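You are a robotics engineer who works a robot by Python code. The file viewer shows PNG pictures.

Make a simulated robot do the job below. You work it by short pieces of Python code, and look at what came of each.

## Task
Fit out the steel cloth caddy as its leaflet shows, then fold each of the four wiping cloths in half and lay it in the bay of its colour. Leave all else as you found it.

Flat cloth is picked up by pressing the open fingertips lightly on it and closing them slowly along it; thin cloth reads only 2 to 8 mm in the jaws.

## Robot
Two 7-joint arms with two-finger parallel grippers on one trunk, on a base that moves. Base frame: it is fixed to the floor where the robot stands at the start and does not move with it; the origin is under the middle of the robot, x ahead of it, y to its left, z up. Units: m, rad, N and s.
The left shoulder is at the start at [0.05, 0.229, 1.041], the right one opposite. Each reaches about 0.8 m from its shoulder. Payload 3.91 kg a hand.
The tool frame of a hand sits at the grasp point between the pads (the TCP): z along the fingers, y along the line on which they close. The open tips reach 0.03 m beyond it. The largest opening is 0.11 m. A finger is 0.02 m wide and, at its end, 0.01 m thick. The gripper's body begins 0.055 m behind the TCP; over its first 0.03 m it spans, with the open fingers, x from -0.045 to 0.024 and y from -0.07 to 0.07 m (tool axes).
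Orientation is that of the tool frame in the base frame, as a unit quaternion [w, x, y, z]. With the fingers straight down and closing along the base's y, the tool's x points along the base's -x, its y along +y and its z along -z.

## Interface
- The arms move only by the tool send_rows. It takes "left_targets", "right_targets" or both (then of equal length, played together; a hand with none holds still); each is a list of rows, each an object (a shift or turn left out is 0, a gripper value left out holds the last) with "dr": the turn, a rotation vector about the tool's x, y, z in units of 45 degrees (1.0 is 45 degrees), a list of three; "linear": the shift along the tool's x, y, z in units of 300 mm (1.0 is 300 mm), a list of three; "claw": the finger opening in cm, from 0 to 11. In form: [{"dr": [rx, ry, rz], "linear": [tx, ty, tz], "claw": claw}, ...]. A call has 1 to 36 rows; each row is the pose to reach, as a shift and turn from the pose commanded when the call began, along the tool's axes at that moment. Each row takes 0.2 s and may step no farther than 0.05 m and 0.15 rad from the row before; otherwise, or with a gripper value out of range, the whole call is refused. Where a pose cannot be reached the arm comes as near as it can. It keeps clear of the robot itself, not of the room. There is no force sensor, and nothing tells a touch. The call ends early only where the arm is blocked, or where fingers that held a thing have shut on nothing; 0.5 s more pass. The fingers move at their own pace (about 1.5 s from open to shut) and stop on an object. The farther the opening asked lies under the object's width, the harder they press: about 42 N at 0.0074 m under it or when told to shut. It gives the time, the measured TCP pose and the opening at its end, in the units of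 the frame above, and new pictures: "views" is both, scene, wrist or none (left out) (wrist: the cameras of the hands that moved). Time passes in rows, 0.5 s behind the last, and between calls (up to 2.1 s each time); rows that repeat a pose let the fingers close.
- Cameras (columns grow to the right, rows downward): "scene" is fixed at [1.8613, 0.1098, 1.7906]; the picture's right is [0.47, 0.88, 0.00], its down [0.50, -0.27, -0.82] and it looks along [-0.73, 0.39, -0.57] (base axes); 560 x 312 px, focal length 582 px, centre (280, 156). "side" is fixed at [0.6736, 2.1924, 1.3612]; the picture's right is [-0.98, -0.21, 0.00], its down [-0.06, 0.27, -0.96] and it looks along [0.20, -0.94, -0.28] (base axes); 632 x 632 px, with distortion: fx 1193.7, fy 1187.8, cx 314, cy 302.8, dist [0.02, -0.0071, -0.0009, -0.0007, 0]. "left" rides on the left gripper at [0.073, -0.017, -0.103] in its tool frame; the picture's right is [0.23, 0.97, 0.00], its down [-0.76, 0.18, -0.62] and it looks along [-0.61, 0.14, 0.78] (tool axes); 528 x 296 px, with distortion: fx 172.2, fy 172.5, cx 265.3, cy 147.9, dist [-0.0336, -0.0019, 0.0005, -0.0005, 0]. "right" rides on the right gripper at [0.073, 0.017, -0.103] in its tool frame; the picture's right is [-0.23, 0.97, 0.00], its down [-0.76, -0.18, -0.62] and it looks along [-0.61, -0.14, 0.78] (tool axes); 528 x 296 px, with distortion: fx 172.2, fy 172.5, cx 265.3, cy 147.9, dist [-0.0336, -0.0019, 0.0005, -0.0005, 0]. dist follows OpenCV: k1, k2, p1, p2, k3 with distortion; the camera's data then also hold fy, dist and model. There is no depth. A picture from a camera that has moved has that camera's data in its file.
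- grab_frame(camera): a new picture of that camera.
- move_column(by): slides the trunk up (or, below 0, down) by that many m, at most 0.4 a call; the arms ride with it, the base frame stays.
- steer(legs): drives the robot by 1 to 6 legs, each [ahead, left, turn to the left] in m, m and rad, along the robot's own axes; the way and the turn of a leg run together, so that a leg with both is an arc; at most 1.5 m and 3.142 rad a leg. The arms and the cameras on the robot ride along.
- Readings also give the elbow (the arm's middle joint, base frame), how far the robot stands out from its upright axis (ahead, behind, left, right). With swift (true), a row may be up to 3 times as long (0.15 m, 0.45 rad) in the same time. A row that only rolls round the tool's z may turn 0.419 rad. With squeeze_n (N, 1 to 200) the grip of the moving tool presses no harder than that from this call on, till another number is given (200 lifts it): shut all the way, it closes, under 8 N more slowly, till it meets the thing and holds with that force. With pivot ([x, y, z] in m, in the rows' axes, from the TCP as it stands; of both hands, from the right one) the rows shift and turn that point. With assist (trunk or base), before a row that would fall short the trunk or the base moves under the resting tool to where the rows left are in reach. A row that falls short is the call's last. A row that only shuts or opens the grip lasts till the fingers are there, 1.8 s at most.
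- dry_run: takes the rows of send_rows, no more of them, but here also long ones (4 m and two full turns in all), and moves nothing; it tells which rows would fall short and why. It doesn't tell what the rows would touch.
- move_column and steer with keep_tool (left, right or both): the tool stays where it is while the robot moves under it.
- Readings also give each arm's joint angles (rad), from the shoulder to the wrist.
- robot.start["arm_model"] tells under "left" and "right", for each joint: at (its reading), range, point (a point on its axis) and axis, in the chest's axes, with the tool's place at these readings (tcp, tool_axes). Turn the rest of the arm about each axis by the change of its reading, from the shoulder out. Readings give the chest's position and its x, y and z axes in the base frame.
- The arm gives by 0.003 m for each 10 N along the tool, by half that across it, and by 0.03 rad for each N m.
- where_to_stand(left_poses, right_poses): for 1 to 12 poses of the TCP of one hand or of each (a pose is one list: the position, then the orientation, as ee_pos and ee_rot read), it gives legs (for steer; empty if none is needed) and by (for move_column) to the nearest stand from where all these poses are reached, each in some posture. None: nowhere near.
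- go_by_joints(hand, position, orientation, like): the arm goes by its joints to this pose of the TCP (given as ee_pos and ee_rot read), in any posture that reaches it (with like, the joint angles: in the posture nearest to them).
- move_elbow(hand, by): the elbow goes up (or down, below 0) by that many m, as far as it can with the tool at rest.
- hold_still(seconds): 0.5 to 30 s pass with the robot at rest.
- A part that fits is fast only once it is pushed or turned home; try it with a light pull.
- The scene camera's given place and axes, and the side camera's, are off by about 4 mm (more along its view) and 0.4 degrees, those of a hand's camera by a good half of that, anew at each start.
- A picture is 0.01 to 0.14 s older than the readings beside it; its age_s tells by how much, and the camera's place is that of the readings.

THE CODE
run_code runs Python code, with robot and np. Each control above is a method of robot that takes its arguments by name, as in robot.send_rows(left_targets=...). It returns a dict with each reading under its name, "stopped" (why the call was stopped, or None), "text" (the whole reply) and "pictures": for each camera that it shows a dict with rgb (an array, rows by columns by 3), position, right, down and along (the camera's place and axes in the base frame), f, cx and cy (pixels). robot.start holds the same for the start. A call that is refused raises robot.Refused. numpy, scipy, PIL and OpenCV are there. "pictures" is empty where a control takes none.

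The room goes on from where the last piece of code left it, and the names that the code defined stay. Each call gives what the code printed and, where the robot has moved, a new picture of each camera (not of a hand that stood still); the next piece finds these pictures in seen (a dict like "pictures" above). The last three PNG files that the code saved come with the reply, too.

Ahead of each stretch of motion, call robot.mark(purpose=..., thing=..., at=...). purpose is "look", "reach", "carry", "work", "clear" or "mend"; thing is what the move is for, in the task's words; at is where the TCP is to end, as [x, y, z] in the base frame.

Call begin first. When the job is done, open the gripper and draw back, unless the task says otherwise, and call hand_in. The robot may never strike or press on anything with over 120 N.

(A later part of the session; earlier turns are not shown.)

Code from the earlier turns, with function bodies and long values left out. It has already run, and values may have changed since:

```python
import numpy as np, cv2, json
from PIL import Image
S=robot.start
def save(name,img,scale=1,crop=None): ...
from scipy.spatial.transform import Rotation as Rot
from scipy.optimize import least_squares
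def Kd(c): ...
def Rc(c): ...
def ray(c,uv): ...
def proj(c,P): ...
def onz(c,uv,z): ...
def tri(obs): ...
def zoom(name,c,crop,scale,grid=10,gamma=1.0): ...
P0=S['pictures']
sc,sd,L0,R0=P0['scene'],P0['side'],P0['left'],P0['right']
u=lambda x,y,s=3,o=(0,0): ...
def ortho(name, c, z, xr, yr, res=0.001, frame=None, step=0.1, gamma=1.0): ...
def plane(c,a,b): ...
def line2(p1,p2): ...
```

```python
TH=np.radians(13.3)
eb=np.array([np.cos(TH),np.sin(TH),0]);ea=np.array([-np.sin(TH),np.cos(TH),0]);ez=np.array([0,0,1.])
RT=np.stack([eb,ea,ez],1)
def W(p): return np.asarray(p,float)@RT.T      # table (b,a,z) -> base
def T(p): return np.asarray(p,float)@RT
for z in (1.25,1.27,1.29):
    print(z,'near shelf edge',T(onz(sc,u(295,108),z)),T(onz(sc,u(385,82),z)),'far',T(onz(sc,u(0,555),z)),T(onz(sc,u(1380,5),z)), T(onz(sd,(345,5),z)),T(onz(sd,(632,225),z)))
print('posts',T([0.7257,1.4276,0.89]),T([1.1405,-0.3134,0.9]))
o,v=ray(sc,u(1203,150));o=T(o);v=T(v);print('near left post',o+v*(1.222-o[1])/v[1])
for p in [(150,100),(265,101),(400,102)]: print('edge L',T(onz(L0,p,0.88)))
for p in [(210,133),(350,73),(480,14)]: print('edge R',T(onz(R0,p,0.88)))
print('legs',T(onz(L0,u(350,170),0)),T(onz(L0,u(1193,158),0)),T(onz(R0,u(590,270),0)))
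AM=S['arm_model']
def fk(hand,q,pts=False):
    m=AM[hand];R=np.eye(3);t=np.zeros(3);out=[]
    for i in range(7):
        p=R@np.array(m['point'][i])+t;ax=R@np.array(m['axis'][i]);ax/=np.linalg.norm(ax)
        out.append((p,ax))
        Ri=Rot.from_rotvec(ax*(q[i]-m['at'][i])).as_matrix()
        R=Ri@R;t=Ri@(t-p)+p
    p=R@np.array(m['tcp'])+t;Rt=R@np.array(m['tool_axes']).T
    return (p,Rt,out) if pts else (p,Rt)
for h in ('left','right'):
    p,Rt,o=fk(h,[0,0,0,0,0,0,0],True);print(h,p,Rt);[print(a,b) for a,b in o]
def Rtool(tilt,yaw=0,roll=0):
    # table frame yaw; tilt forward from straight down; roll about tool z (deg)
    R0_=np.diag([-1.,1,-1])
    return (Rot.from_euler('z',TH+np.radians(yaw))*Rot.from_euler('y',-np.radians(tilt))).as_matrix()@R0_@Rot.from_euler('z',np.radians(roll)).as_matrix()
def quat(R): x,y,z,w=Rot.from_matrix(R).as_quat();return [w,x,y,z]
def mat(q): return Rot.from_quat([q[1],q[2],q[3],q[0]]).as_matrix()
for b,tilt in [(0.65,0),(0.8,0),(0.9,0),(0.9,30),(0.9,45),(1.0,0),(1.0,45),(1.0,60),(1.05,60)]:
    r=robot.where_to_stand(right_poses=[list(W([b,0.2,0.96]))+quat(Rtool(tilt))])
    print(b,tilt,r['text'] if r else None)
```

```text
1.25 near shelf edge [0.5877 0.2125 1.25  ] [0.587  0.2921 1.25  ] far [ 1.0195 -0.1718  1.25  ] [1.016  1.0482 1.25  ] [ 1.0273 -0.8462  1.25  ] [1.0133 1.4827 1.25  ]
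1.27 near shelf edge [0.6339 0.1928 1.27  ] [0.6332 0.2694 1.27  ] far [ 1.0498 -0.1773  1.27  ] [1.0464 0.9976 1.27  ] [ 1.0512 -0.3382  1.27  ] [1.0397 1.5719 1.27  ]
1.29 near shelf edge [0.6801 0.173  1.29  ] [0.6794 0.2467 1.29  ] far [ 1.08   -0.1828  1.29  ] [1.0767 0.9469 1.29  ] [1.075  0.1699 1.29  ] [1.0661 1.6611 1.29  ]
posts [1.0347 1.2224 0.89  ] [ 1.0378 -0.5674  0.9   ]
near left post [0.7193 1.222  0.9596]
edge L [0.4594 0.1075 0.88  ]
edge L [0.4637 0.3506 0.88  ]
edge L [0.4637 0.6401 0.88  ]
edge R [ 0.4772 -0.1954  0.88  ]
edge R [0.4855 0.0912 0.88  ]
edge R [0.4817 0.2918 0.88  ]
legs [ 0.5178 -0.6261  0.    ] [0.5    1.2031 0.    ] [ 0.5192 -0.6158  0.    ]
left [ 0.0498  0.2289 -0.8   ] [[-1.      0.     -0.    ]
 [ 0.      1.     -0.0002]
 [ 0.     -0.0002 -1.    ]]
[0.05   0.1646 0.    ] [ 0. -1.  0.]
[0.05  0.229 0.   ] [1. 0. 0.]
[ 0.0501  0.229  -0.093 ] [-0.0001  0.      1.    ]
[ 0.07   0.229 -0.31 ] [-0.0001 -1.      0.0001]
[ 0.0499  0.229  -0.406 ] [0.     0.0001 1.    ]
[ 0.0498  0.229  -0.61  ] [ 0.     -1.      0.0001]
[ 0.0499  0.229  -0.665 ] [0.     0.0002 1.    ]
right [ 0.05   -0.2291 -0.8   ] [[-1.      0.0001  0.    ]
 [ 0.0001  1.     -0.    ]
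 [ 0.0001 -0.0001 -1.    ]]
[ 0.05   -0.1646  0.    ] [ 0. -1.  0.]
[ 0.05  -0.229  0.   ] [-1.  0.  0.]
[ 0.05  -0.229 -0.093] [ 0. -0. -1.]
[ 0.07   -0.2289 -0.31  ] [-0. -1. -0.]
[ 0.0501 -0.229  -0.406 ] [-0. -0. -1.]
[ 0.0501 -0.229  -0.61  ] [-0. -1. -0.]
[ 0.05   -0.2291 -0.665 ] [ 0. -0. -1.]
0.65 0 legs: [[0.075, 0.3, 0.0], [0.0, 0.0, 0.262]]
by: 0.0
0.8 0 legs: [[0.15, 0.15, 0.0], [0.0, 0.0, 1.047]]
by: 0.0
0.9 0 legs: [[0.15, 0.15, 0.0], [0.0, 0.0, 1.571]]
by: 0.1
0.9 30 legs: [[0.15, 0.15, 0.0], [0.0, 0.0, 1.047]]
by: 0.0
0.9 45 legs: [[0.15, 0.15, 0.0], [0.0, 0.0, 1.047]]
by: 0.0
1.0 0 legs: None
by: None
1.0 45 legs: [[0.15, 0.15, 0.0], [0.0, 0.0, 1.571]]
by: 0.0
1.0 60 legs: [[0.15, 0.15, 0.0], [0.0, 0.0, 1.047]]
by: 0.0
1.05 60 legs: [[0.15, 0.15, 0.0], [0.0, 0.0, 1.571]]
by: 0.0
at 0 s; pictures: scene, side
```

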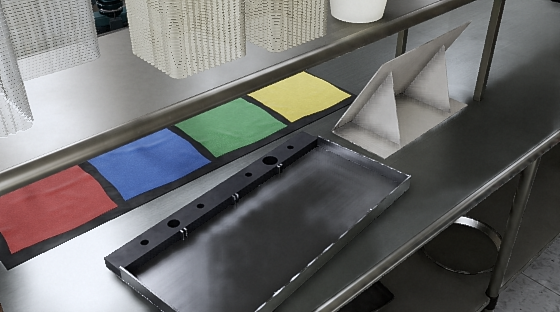

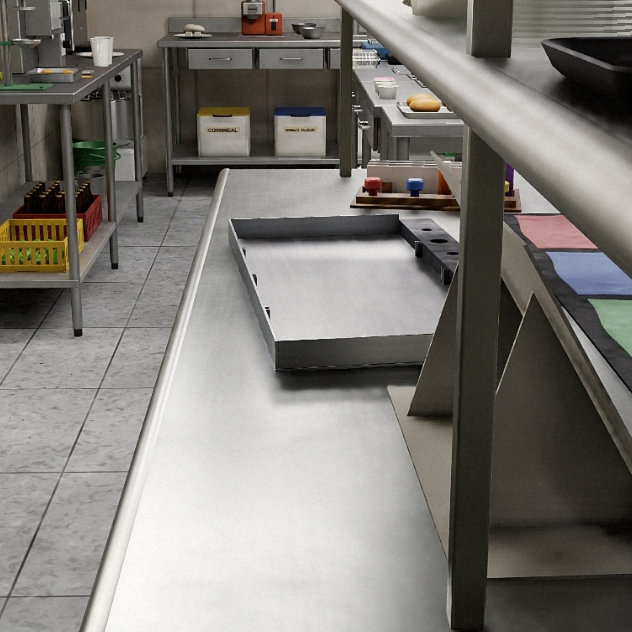

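```python
from scipy.spatial.transform import Slerp
ST=dict(S); LOG=[]
def upd(r,show=True):
    global ST
    for k,v in r.items():
        if k not in('pictures','text'): ST[k]=v
    if show:
        x,y,h=ST['robot x, y, heading'];print('t',ST['t'],'stopped',r.get('stopped'),'base(b,a)',T([x,y,0])[:2],'head',round(np.degrees(h-TH),1),'chest z',ST['chest position'][2])
        for hd in('left','right'):
            print(' ',hd,'tcp',T(ST[hd+'_ee_pos']),'w',ST[hd+'_gripper_width'],'elbow',T(ST[hd+'_elbow']),'q',np.array(ST[hd+'_joint angles']))
    return r
def pose(h): return np.array(ST[h+'_ee_pos'],float),mat(ST[h+'_ee_rot'])
def leg_to(b,a,head):
    x,y,h=ST['robot x, y, heading'];x,y=ST['chest position'][:2];d=W([b,a,0])[:2]-[x,y]
    th=TH+np.radians(head)-h
    d=np.array([[np.cos(h),np.sin(h)],[-np.sin(h),np.cos(h)]])@d
    if abs(th)>1e-3:
        V=np.array([[np.sin(th),-(1-np.cos(th))],[1-np.cos(th),np.sin(th)]])/th;d=np.linalg.solve(V,d)
    return [float(d[0]),float(d[1]),float(th)]
def dense(p0,R0,c0,wps,blend=0.0,N=60):
    P=[p0];Q=[R0];C=[c0]
    for w in wps:
        p1=np.array(w[0],float);R1=w[1] if w[1] is not None else Q[-1];c1=w[2] if len(w)>2 and w[2] is not None else C[-1]
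        pa,Ra,ca=P[-1],Q[-1],C[-1];rv=Rot.from_matrix(Ra.T@R1).as_rotvec()
        n=max(2,int(max(np.linalg.norm(p1-pa)/0.002,np.linalg.norm(rv)/0.006)))
        for s in np.linspace(0,1,n+1)[1:]:
            P.append(pa+s*(p1-pa));Q.append(Ra@Rot.from_rotvec(rv*s).as_matrix());C.append(ca+s*(c1-ca))
    P=np.array(P);Q=np.array(Q);C=np.array(C)
    k=int(blend/0.002)
    if k>0 and len(wps)>1:
        n=len(P);P2=P.copy();Q2=Q.copy()
        for i in range(n):
            m=min(k,i,n-1-i)
            if m: P2[i]=P[i-m:i+m+1].mean(0);U,_,Vt=np.linalg.svd(Q[i-m:i+m+1].mean(0));Q2[i]=U@Vt
        P,Q=P2,Q2
    return P,Q,C
def sample(P,Q,C,v=0.04,w=0.125,n=None,ease=True):
    dp=np.linalg.norm(np.diff(P,axis=0),axis=1);da=np.linalg.norm(Rot.from_matrix(np.einsum('nji,njk->nik',Q[:-1],Q[1:])).as_rotvec(),axis=1)
    s=np.r_[0,np.cumsum(np.maximum(dp/v,da/w)+1e-9)];L=s[-1]
    if n is None: n=max(1,int(np.ceil(L+(1.3 if ease and L>1.5 else 0))))
    wt=np.ones(n)
    if ease and n>=3: wt[0]=0.5;wt[-1]=0.35
    if ease and n>=6: wt[-2]=0.8
    ss=np.cumsum(wt)/wt.sum()*L
    out=[]
    for x in ss:
        i=min(max(np.searchsorted(s,x),1),len(s)-1);f=min(1,(x-s[i-1])/(s[i]-s[i-1]))
        R=Q[i-1]@Rot.from_rotvec(f*Rot.from_matrix(Q[i-1].T@Q[i]).as_rotvec()).as_matrix()
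        out.append((P[i-1]+f*(P[i]-P[i-1]),R,C[i-1]+f*(C[i]-C[i-1])))
    return out
CLAW={'left':11.,'right':11.};CMD={}
def cmdpose(h): return CMD[h] if h in CMD else pose(h)
def torows(h,seq):
    p0,R0=cmdpose(h)
    return [{'linear':(R0.T@(p-p0)/0.3).tolist(),'dr':(Rot.from_matrix(R0.T@R).as_rotvec()/(np.pi/4)).tolist(),'claw':float(np.clip(c,0,11))} for p,R,c in seq]
def plan(h,wps,blend=0.03,v=0.04,w=0.125,n=None,ease=True,start=None):
    p0,R0=cmdpose(h);c0=CLAW[h]
    if start is not None: p0,R0,c0=start
    return sample(*dense(p0,R0,c0,[(W(x[0]),)+tuple(x[1:]) for x in wps],blend),v=v,w=w,n=n,ease=ease)
def dry(**seqs):
    r=robot.dry_run(**{h+'_targets':torows(h,s) for h,s in seqs.items()});print({h:len(s) for h,s in seqs.items()},r['text']);return r
def run(left=None,right=None,show=True,**kw):
    seqs={h:s for h,s in(('left',left),('right',right)) if s}
    n=max(len(s) for s in seqs.values());seqs={h:list(s)+[s[-1]]*(n-len(s)) for h,s in seqs.items()}
    r=robot.send_rows(**{h+'_targets':torows(h,s) for h,s in seqs.items()},**kw);upd(r,show)
    for h,s in seqs.items():
        CLAW[h]=s[-1][2];p,R=pose(h)
        e=T(p-s[-1][0]);ea_=T(Rot.from_matrix(R@s[-1][1].T).as_rotvec())
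        if show: print('  err',h,e*1000,'mm',np.degrees(ea_),'deg')
        if r['stopped']: CMD.pop(h,None);print(r['text'])
        else: CMD[h]=(s[-1][0].copy(),s[-1][1].copy())
    return r
def drive(b,a,head,**kw):
    r=robot.steer(legs=[leg_to(b,a,head)],**kw);CMD.clear();upd(r);return r
robot.mark(purpose='look',thing='leaflet',at=W([0.76,0.93,1.07]).tolist())
r=drive(0.12,0.46,0)
print(r['text'])
```

```text
t 5.0 stopped None base(b,a) [0.1167 0.4906] head 1.0 chest z 1.0407
  left tcp [0.4119 0.9255 1.1203] w 0.11 elbow [0.118  0.942  1.2509] q [ 0.291  2.33  -0.017  1.752  2.358 -1.726  0.12 ]
  right tcp [0.5316 0.5558 1.08  ] w 0.11 elbow [0.4261 0.2774 1.2209] q [ 2.197  0.024 -1.662  1.258  2.187 -1.688  1.25 ]
t: 5.0
left_ee_pos: [0.188, 0.9954, 1.1203]
left_ee_rot: [-0.002, -0.125, 0.992, -0.001]
left_gripper_width: 0.11
left_joint angles: [0.291, 2.33, -0.017, 1.752, 2.358, -1.726, 0.12]
left_elbow: [-0.1019, 0.9439, 1.2509]
right_ee_pos: [0.3895, 0.6632, 1.08]
right_ee_rot: [0.002, -0.124, 0.992, 0.004]
right_gripper_width: 0.11
right_joint angles: [2.197, 0.024, -1.662, 1.258, 2.187, -1.688, 1.25]
right_elbow: [0.3509, 0.368, 1.2209]
trunk travel left (down, up): [-0.261, 0.242]
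robot x, y, heading: [0.0007, 0.5043, 0.25]
stands out: [0.46, 0.3, 0.52, 0.3]
chest position: [0.004, 0.502, 1.0407]
chest axes: [[0.9684, 0.2492, 0.0001], [-0.2492, 0.9684, 0.0004], [0.0, -0.0004, 1.0]]
at 5 s; pictures: scene, right, left, side
```

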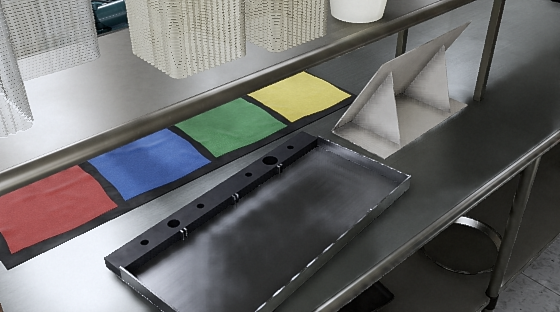

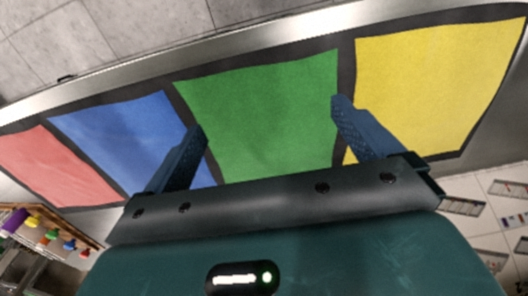

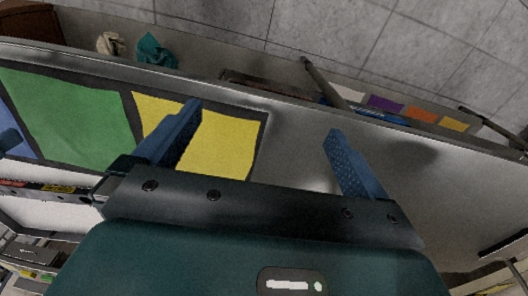

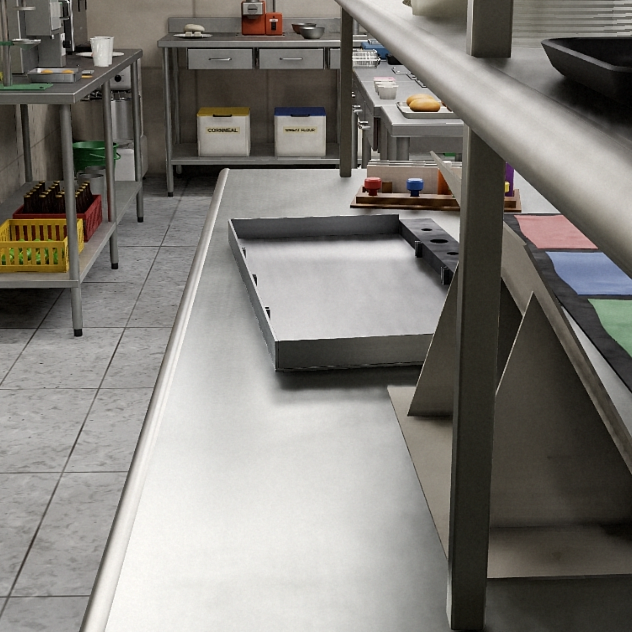

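```python
P1={k:robot.grab_frame(camera=k) for k in('left','right')}
print(P1['left'].keys())
P1=dict(seen)
s=plan('left',[([0.69,0.94,1.06],Rtool(55))])
r=dry(left=s);print(r.keys())
zoom('a.png',P1['left'],(0,165,110,230),12)
zoom('b.png',P1['right'],(0,195,110,270),12)
zoom('c.png',R0,(430,140,528,220),12)
```

```text
dict_keys(['stopped', 'text', 'taken', 'pictures'])
{'left': 10} every row is in reach
dict_keys(['stopped', 'text', 'every row is in reach', 'pictures'])
at 5 s; pictures: scene, side, a.png, b.png, c.png
```

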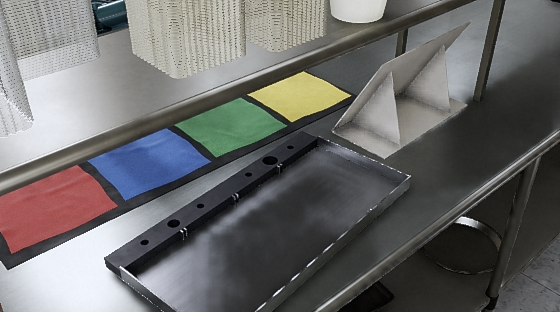

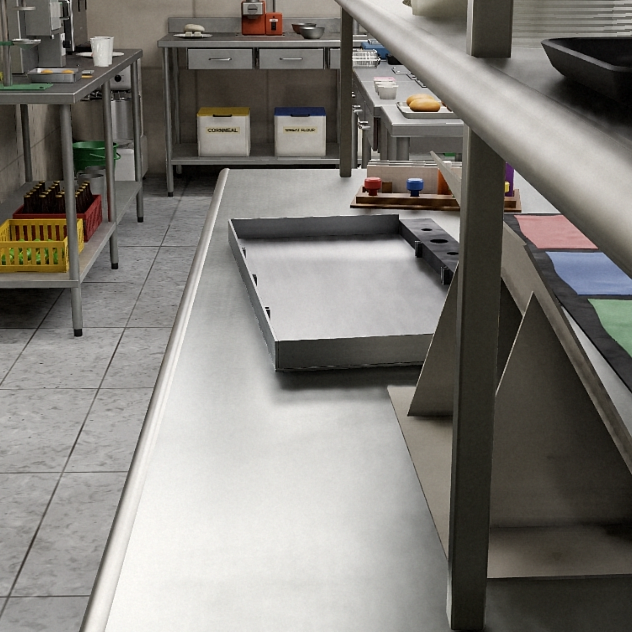

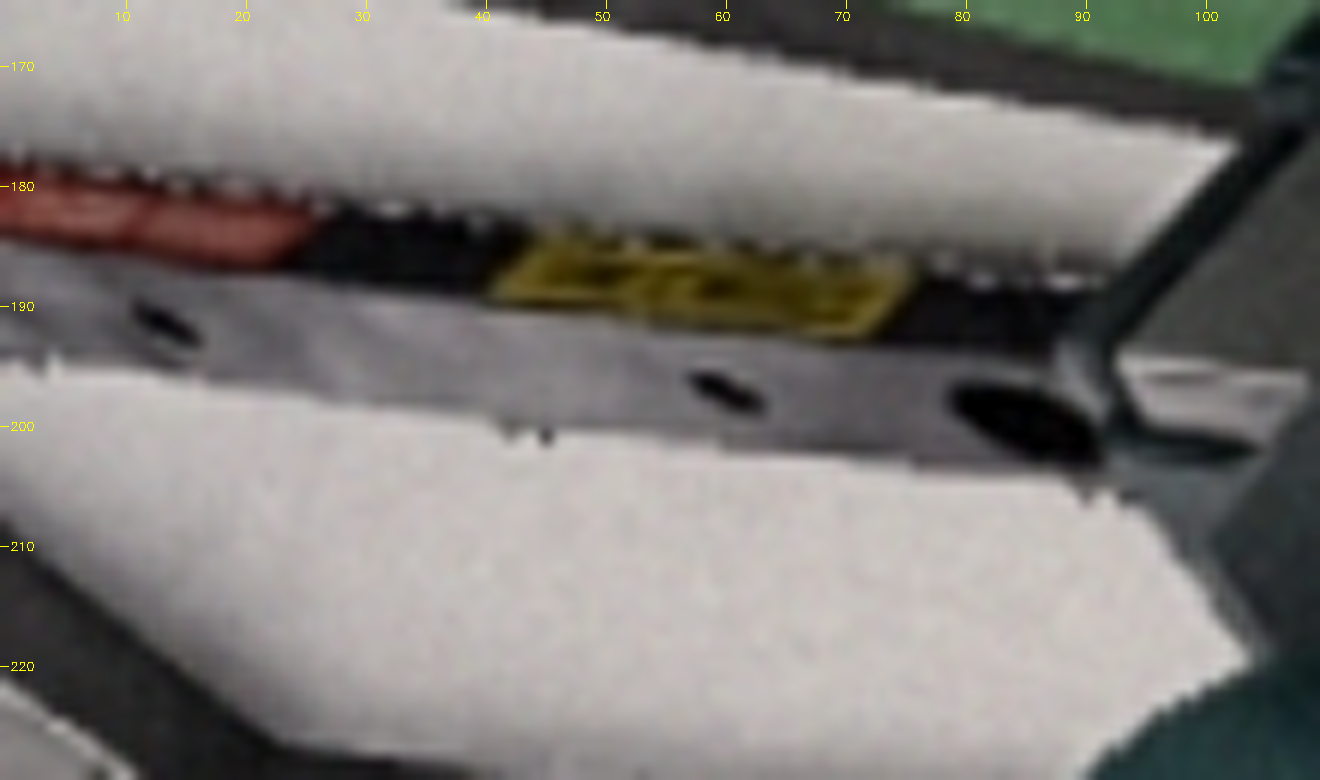

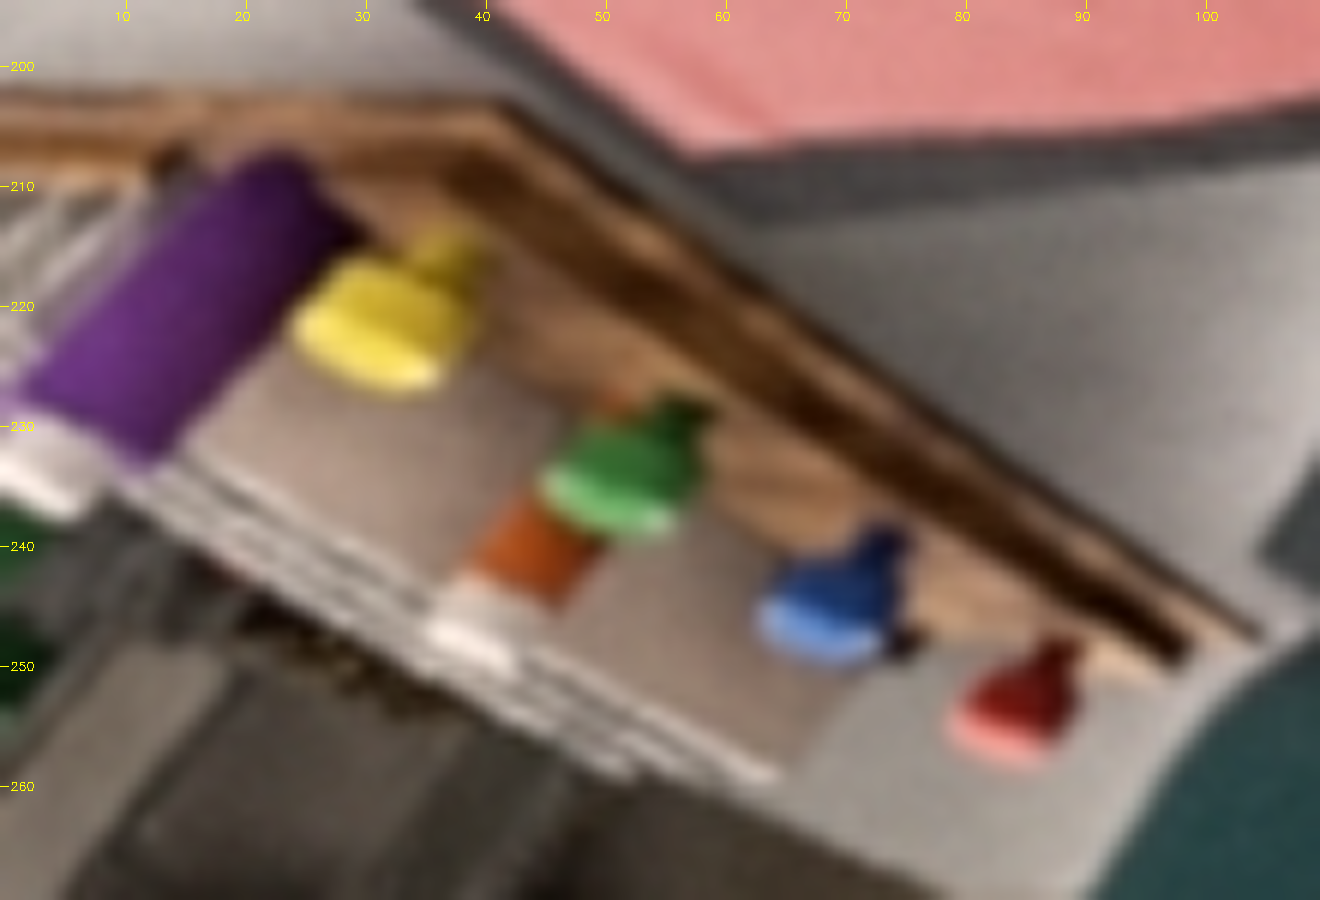

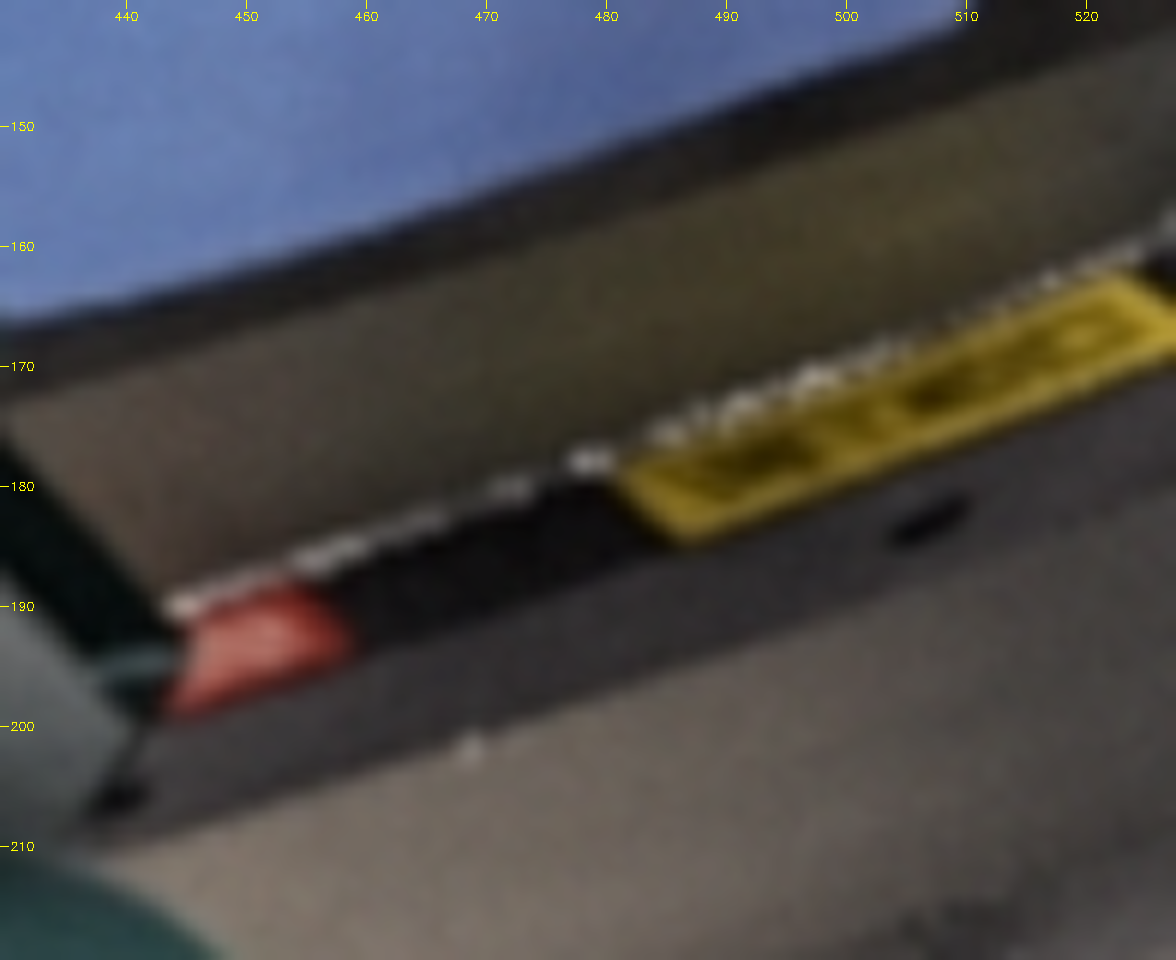

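```python
r=run(left=s,views='wrist')
L2=r['pictures']['left']
def avg(cam,n=8):
    cs=[robot.grab_frame(camera=cam)['pictures'][cam] for i in range(n)]
    c=dict(cs[-1]);c['rgb']=np.mean([x['rgb'] for x in cs],0).round().astype(np.uint8);return c
def virt(name,c,target,f,size=(1200,900),gamma=1.0):
    o=np.array(c['position']);z=W(target)-o;z/=np.linalg.norm(z);x=np.cross(z,ez);x/=np.linalg.norm(x);y=np.cross(z,x)
    U,V=np.meshgrid(np.arange(size[0])-size[0]/2,np.arange(size[1])-size[1]/2)
    P=o+z+np.outer(U.ravel()/f,x)+np.outer(V.ravel()/f,y);uv=proj(c,P)
    Z=(P-o)@Rc(c).T;uv[(Z[:,2]<=0.01)|(np.hypot(Z[:,0],Z[:,1])/np.maximum(Z[:,2],1e-6)>2.4)]=-10
    im=cv2.remap(np.ascontiguousarray(c['rgb']),uv[:,0].reshape(U.shape).astype(np.float32),uv[:,1].reshape(U.shape).astype(np.float32),cv2.INTER_CUBIC)
    if gamma!=1: im=(255*(im/255.)**gamma).astype(np.uint8)
    if name: Image.fromarray(im).save(name)
    return dict(position=o,right=x,down=y,along=z,f=f,cx=size[0]/2,cy=size[1]/2,rgb=im)
v=virt('a.png',L2,[0.93,0.95,1.02],900)
```

```text
t 7.4 stopped None base(b,a) [0.1167 0.4908] head 1.0 chest z 1.0406
  left tcp [0.6902 0.9403 1.0598] w 0.11 elbow [0.2382 0.9682 1.21  ] q [-0.328  2.197  0.218  1.616  1.892 -0.457  0.328]
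  right tcp [0.5317 0.5563 1.08  ] w 0.11 elbow [0.4261 0.2774 1.2209] q [ 2.199  0.024 -1.662  1.258  2.187 -1.688  1.25 ]
  err left [ 0.2361  0.3321 -0.2   ] mm [-0.1153 -0.0255 -0.1517] deg
at 7 s; pictures: scene, left, side, a.png
```

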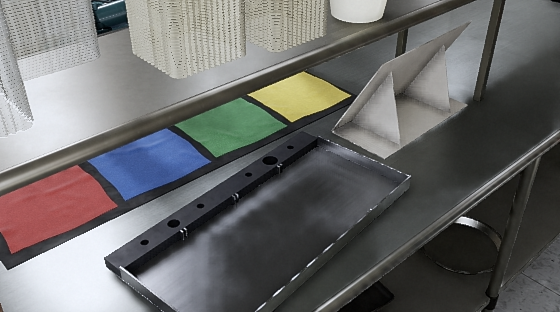

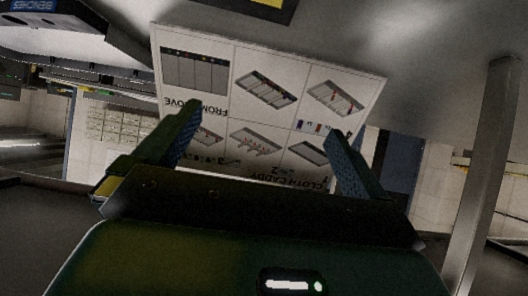

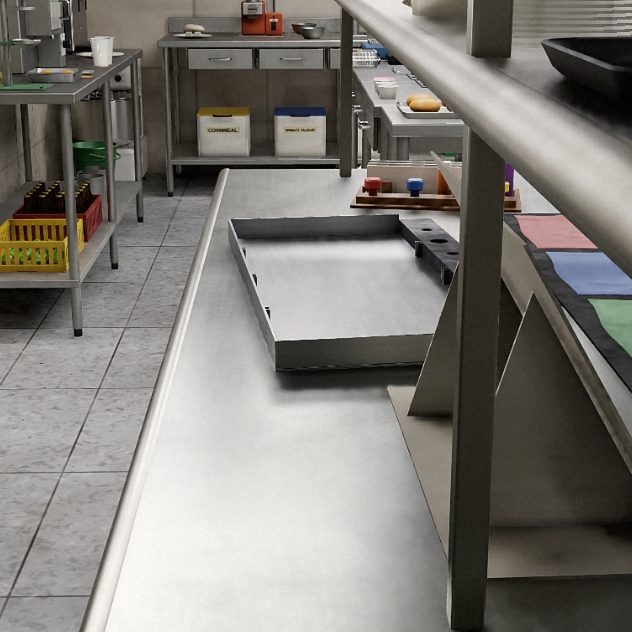

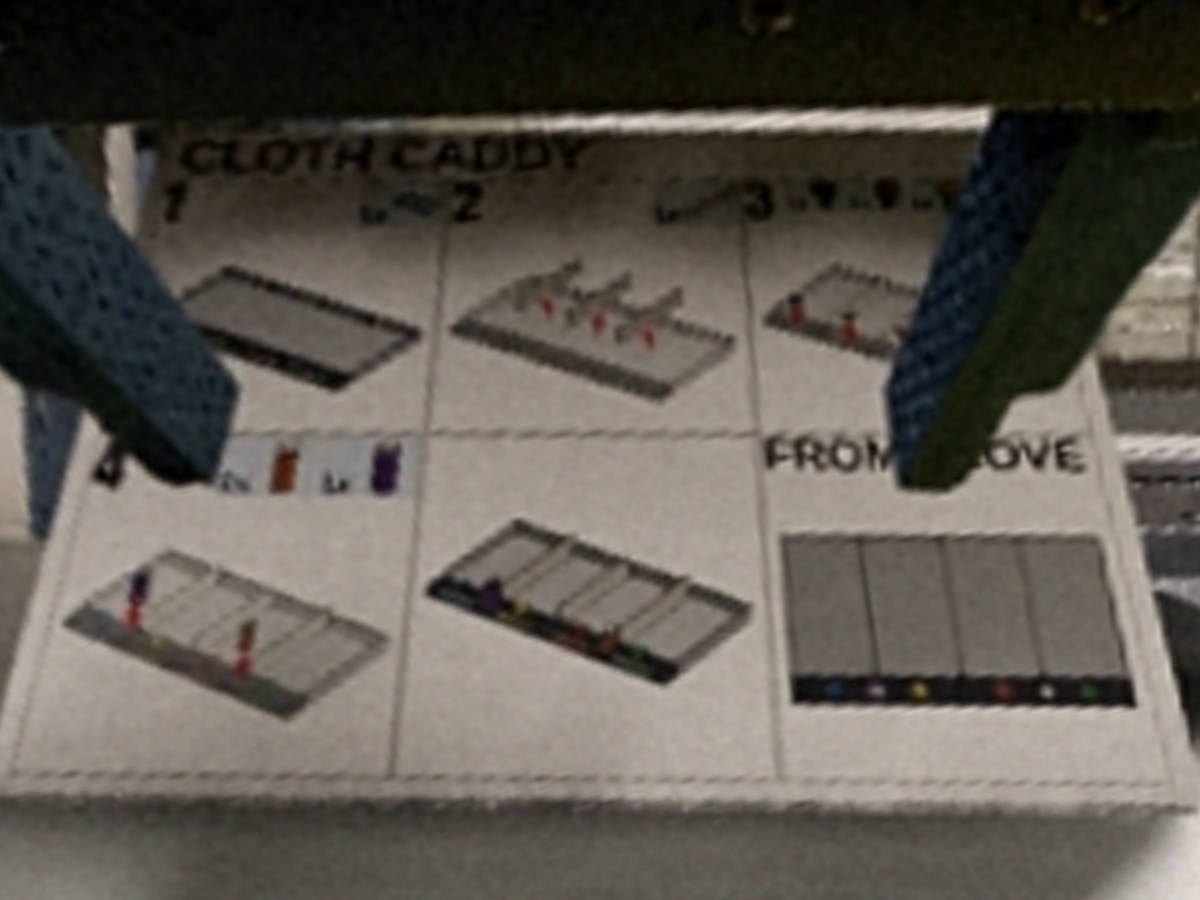

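```python
L2=avg('left',16)
v=virt('a.png',L2,[0.97,0.95,1.04],1500,(1700,600),gamma=0.6)
v=virt('b.png',L2,[0.89,0.95,0.95],1250,(1700,600),gamma=0.8)
v=virt('c.png',L2,[0.9,0.6,1.0],500,(1400,900),gamma=0.6)
```

```text
at 7 s; pictures: a.png, b.png, c.png
```

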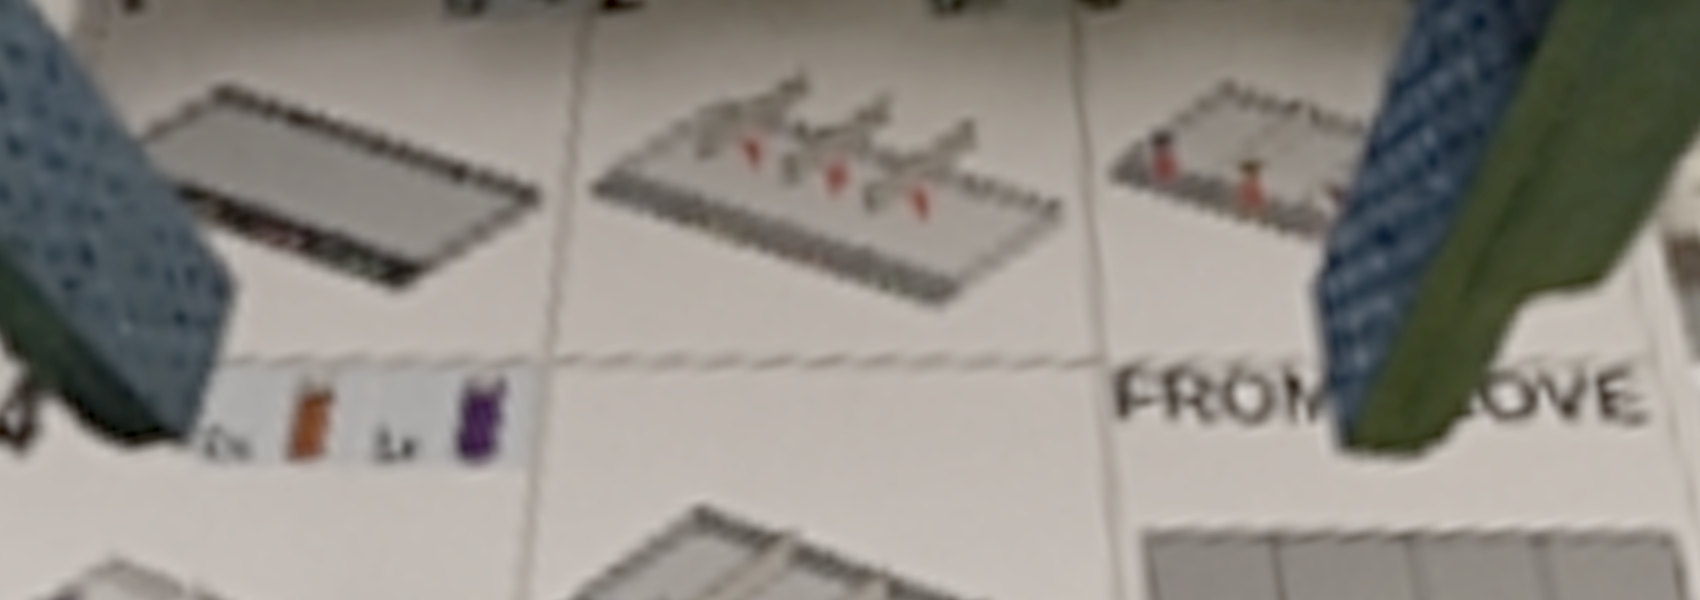

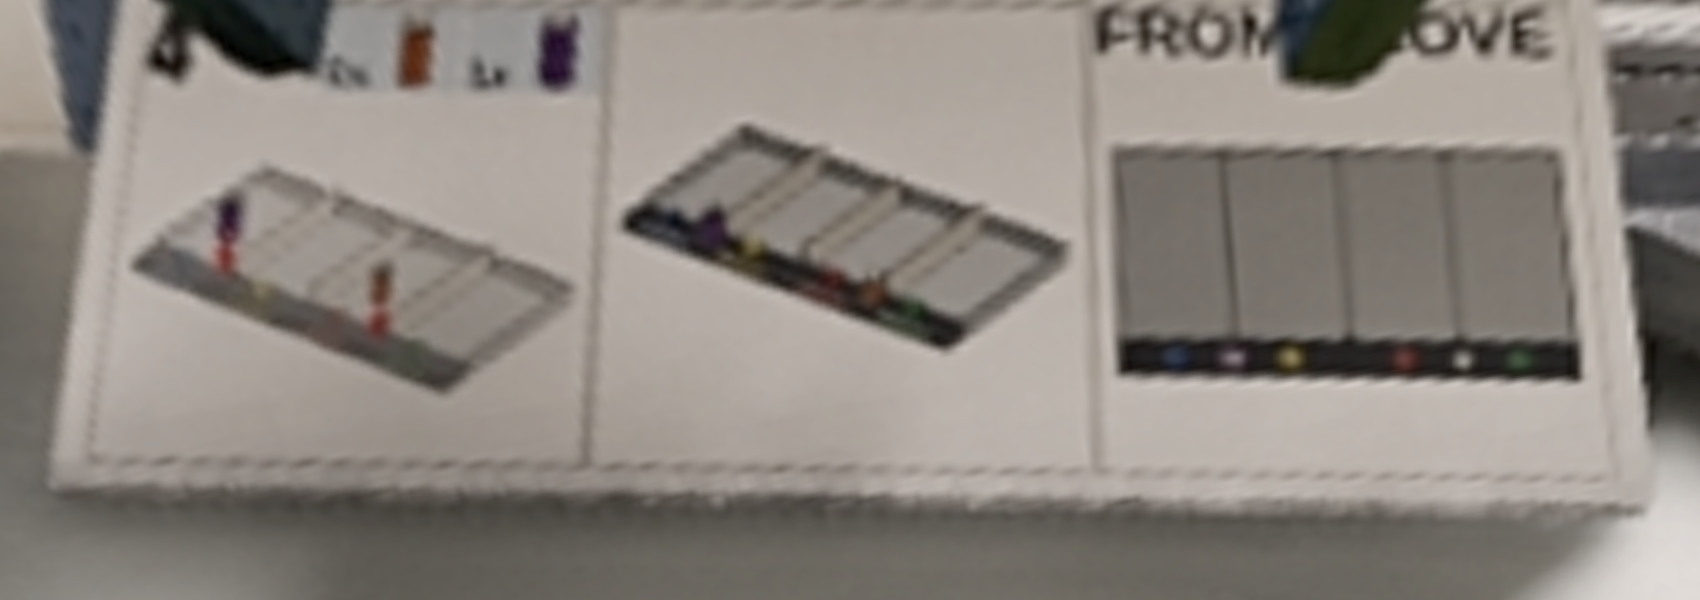

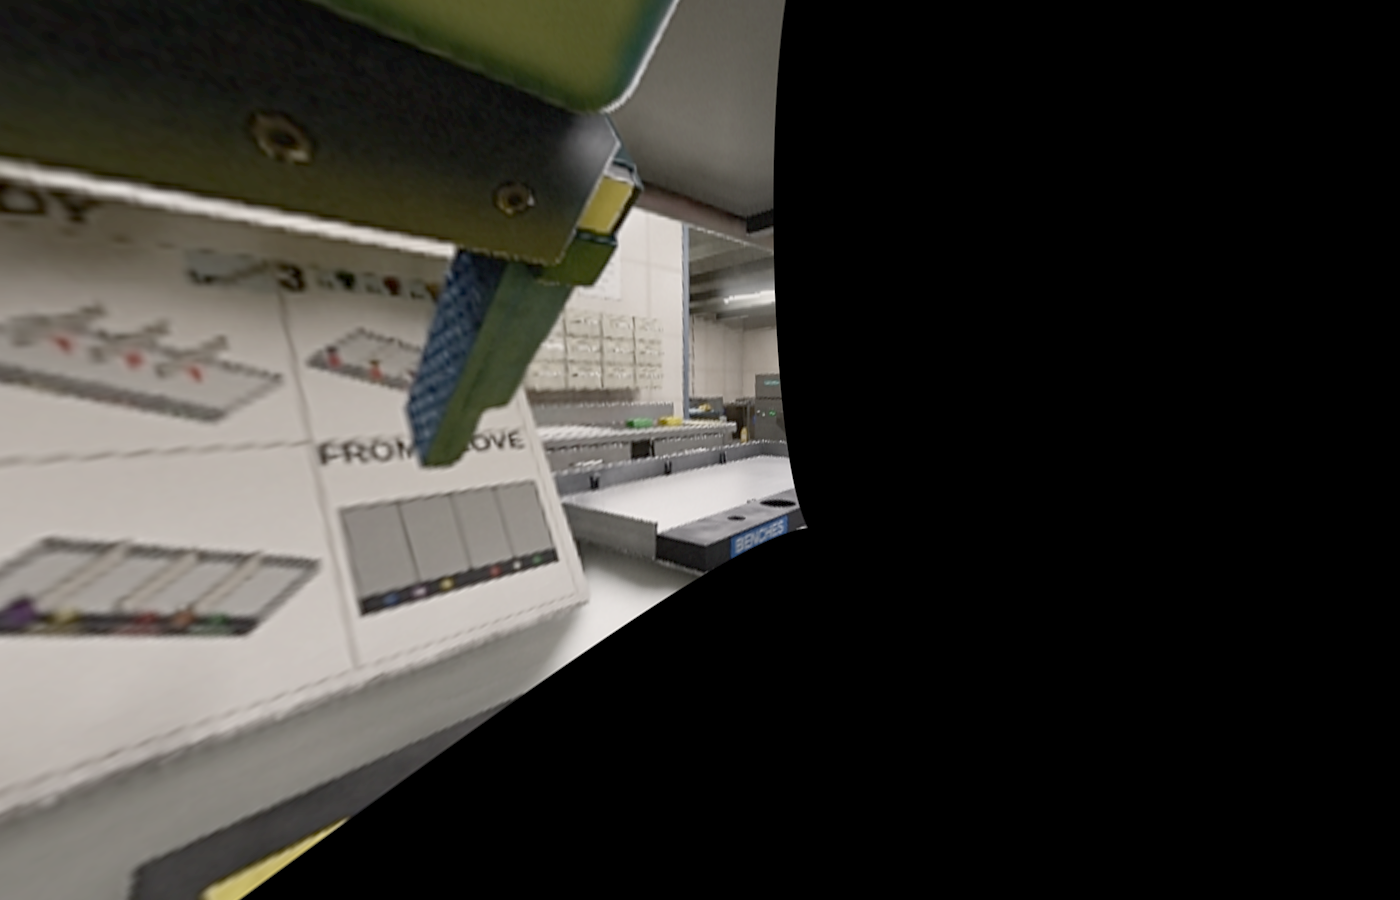

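```python
zoom('a.png',L2,(0,100,130,296),6,10,0.5)
zoom('b.png',L2,(390,30,528,296),4,10,0.5)
sd=avg('side',10);sc=avg('scene',10)
zoom('c.png',sd,(335,145,530,225),8)
```

```text
at 7 s; pictures: a.png, b.png, c.png
```

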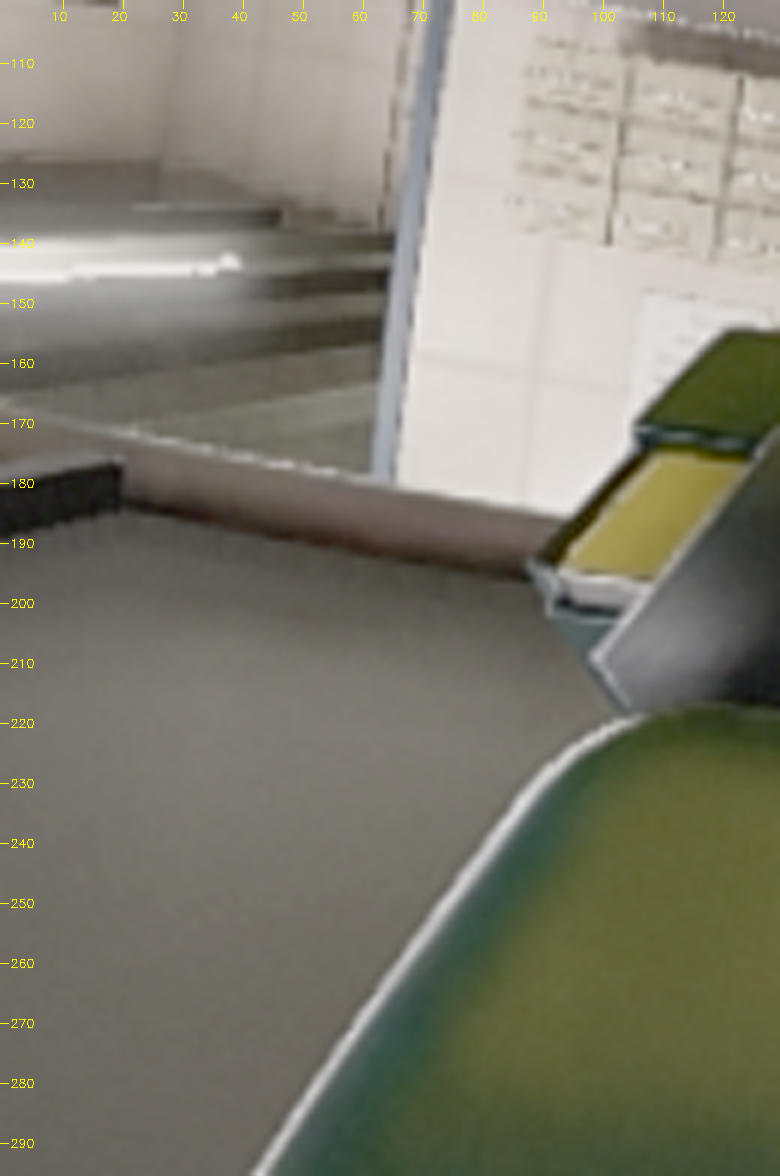

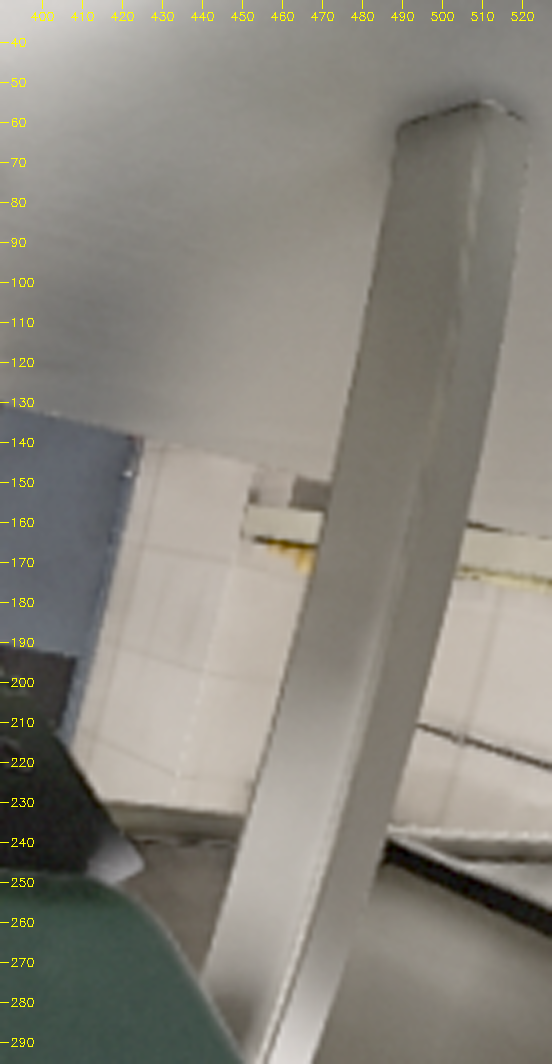

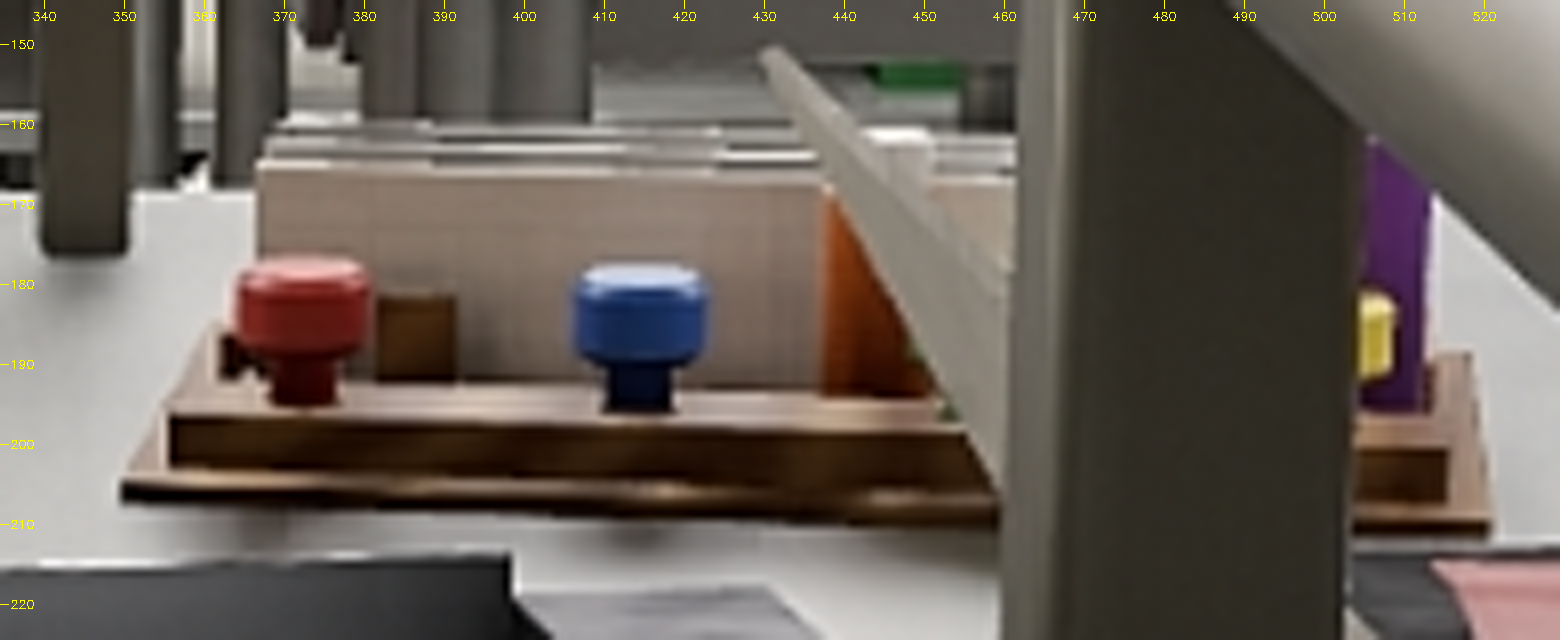

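```python
def onb(c,uv,b):
    o,v=ray(c,uv);o=T(o);v=T(v);return o+v*(b-o[0])/v[0]
def ona(c,uv,a):
    o,v=ray(c,uv);o=T(o);v=T(v);return o+v*(a-o[1])/v[1]
def tt(obs): p,e=tri(obs);return T(p),e
for p in [(20,170),(64,180),(90,185),(430,231),(20,184),(80,195)]: print('lip',onb(L2,p,1.05))
print('post foot',T(onz(L2,(510,54),0.895)))
R1=P1['right'];L1=P1['left']
print('red',tt([(sd,(372.5,178)),(R1,(83,256))]))
print('blue',tt([(sd,(414.7,178.8)),(R1,(67.5,247))]))
print('orange top',tt([(sd,(446,161)),(R1,(38,248.5)),(L0,(74,235))]))
print('green',tt([(L0,(88,224.5)),(R1,(50,236.5))]))
print('yellow',tt([(L0,(76,211.5)),(R1,(30,224))]))
print('div1 far top',tt([(sd,(366.5,165)),(R1,(64,259))]))
print('div3 far top',tt([(sd,(369,160)),(R1,(52,259))]))
print('rack far corner',tt([(sd,(349.7,205)),(R1,(105,247.5))]))
print('rack near corner',tt([(sd,(520.7,210)),(R1,(41.5,203)),(L0,(88,190))]))
for z in (0.96,0.97):
  for p in [(22,203),(31,204.5),(40,206)]: print('div near top',T(onz(L0,p,z)))
print('purple top',T(onz(L0,(46,220),1.0)))
```

```text
lip [1.05   0.3642 1.2564]
lip [1.05   0.4837 1.2614]
lip [1.05   0.5513 1.2631]
lip [1.05   1.6392 1.2678]
lip [1.05   0.3667 1.2941]
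lip [1.05   0.5286 1.2946]
post foot [0.7196 1.227  0.895 ]
red (array([ 1.0007, -0.2534,  0.9545]), [0.0003, 0.0003])
blue (array([ 0.9221, -0.2398,  0.9548]), [0.0005, 0.0005])
orange top (array([ 0.8605, -0.2676,  0.9858]), [0.0015, 0.001, 0.0013])
green (array([ 0.849 , -0.2341,  0.9539]), [0.0016, 0.0016])
yellow (array([ 0.7706, -0.2192,  0.9548]), [0.0015, 0.0015])
div1 far top (array([ 1.0057, -0.3544,  0.9618]), [0.0006, 0.0006])
div3 far top (array([ 0.9972, -0.41  ,  0.9635]), [0.0004, 0.0004])
rack far corner (array([ 1.0446, -0.2281,  0.9069]), [0.0011, 0.0011])
rack near corner (array([ 0.7323, -0.1871,  0.9057]), [0.0028, 0.0064, 0.0048])
div near top [ 0.7336 -0.3765  0.96  ]
div near top [ 0.7386 -0.347   0.96  ]
div near top [ 0.7439 -0.3188  0.96  ]
div near top [ 0.7177 -0.3488  0.97  ]
div near top [ 0.7226 -0.3205  0.97  ]
div near top [ 0.7277 -0.2933  0.97  ]
purple top [ 0.7483 -0.26    1.    ]
at 7 s; pictures: none, as the robot has not moved
```

```python
RNG=np.array(AM['right']['range'])
def chestT(b,a,head,z):
    return W([b,a,z]),Rot.from_euler('z',TH+np.radians(head)).as_matrix()
def chest_now(): return np.array(ST['chest position']),np.array(ST['chest axes']).T
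def swivel_elbow(hand,pw,sw):
    sh=np.array([0.05,0.229 if hand=='left' else -0.229,0]);d=pw-sh;D=np.linalg.norm(d);n=d/D
    l1=np.hypot(.31,.02);l2=np.hypot(.30,.02)
    x=(D*D+l1*l1-l2*l2)/(2*D);r=np.sqrt(max(l1*l1-x*x,0))
    dn=-ez+n*n[2];dn/=np.linalg.norm(dn);out=np.cross(dn,n)*(1 if hand=='right' else -1)
    return sh+n*x+r*(dn*np.cos(np.radians(sw))+out*np.sin(np.radians(sw))),D
def ik(hand,p,R,ch,sw,q0=None,tries=12):
    pc=ch[1].T@(p-ch[0]);Rc_=ch[1].T@R;el,D=swivel_elbow(hand,pc-0.19*Rc_[:,2],sw)
    def f(q):
        a,b,o=fk(hand,q,True);return np.r_[a-pc,0.3*Rot.from_matrix(b.T@Rc_).as_rotvec(),0.3*(o[3][0]-el)]
    sols=[];rs=np.random.RandomState(0)
    for t in range(1 if q0 is not None else tries):
        x0=np.clip(q0,RNG[:,0]+1e-3,RNG[:,1]-1e-3) if q0 is not None else rs.uniform(RNG[:,0]*.8+.05,RNG[:,1]*.8)
        r=least_squares(f,x0,bounds=(RNG[:,0],RNG[:,1]),max_nfev=40)
        if (r.cost<2e-6 or q0 is not None) and not any(np.abs(r.x-s).max()<0.1 for s in sols): sols.append(r.x)
    return sols,T(ch[0]+ch[1]@el),D
import time;t0=time.time()
for head in (55,):
  for nm,p,R,a0 in [('rack',[0.87,-0.35,0.97],Rtool(35,-8,180),-0.05),('slot1',[1.06,0.16,0.98],Rtool(35,7,180),0.1)]:
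    for sw in (0,45,90):
        sols,el,D=ik('right',W(p),R,chestT(0.17,a0,head,1.12),sw,tries=10)
        print(head,nm,sw,el,round(D,3));[print('    ',s.round(2)) for s in sols]
print(time.time()-t0)
```

```text
55 rack 0 [ 0.5832 -0.2423  0.9024] 0.423
     [ 0.12  0.72  1.39  1.74  0.2  -1.88  2.92]
55 rack 45 [ 0.5108 -0.3804  0.967 ] 0.423
     [ 2.44  2.32 -1.69  1.74 -2.34  1.59  0.32]
     [ 2.44  2.32 -1.7   1.74  0.8  -1.59 -2.82]
     [-0.7   0.82  1.45  1.74  0.8  -1.59 -2.82]
     [-0.7   0.82  1.45  1.74 -2.34  1.59  0.32]
55 rack 90 [ 0.4792 -0.4368  1.1229] 0.423
     [ 1.56  2.29 -1.55  1.74 -1.91  1.07  0.64]
     [ 1.56  2.29 -1.55  1.74  1.23 -1.07 -2.5 ]
55 slot1 0 [0.6766 0.08   1.0347] 0.582
55 slot1 45 [0.6914 0.0157 1.062 ] 0.582
     [ 1.17  0.95 -0.48  0.75 -2.54  1.3   0.39]
     [ 1.17  0.95 -0.48  0.75  0.6  -1.3  -2.75]
55 slot1 90 [ 0.6961 -0.0112  1.128 ] 0.582
     [ 1.63  1.09 -1.61  0.75 -1.88  1.07  0.58]
     [ 1.63  1.09 -1.61  0.75  1.26 -1.07 -2.56]
1.4671013355255127
at 7 s; pictures: none, as the robot has not moved
```

```python
pL,RL=np.array(P1['left']['position']),None
ch=chest_now()
home_p=T(ch[0]+ch[1]@np.array([0.33,0.40,0.06]));home_R=Rtool(10,1)
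robot.mark(purpose='clear',thing='leaflet',at=W(home_p).tolist())
r=run(left=plan('left',[(home_p,home_R)]))
robot.mark(purpose='reach',thing='divider',at=W([0.30,0.50,1.08]).tolist())
r=drive(0.165,0.11,65)
```

```text
t 9.4 stopped None base(b,a) [0.1167 0.4908] head 1.0 chest z 1.0398
  left tcp [0.4411 0.8955 1.1003] w 0.11 elbow [0.1146 0.946  1.2438] q [ 0.316  2.309  0.005  1.894  2.318 -1.494  0.236]
  right tcp [0.5316 0.5563 1.08  ] w 0.11 elbow [0.4261 0.2774 1.2209] q [ 2.199  0.023 -1.66   1.257  2.189 -1.689  1.248]
  err left [-0.3197  1.0733 -0.267 ] mm [ 0.1216 -0.1924 -0.0967] deg
t 13.2 stopped None base(b,a) [0.1614 0.1017] head 63.4 chest z 1.0397
  left tcp [-0.0472  0.5782  1.1002] w 0.11 elbow [-0.2447  0.3127  1.2452] q [ 0.316  2.309  0.005  1.894  2.318 -1.494  0.236]
  right tcp [0.2951 0.5002 1.0798] w 0.11 elbow [0.4919 0.2771 1.2209] q [ 2.199  0.023 -1.66   1.257  2.189 -1.689  1.248]
at 13 s; pictures: scene, right, left, side
```

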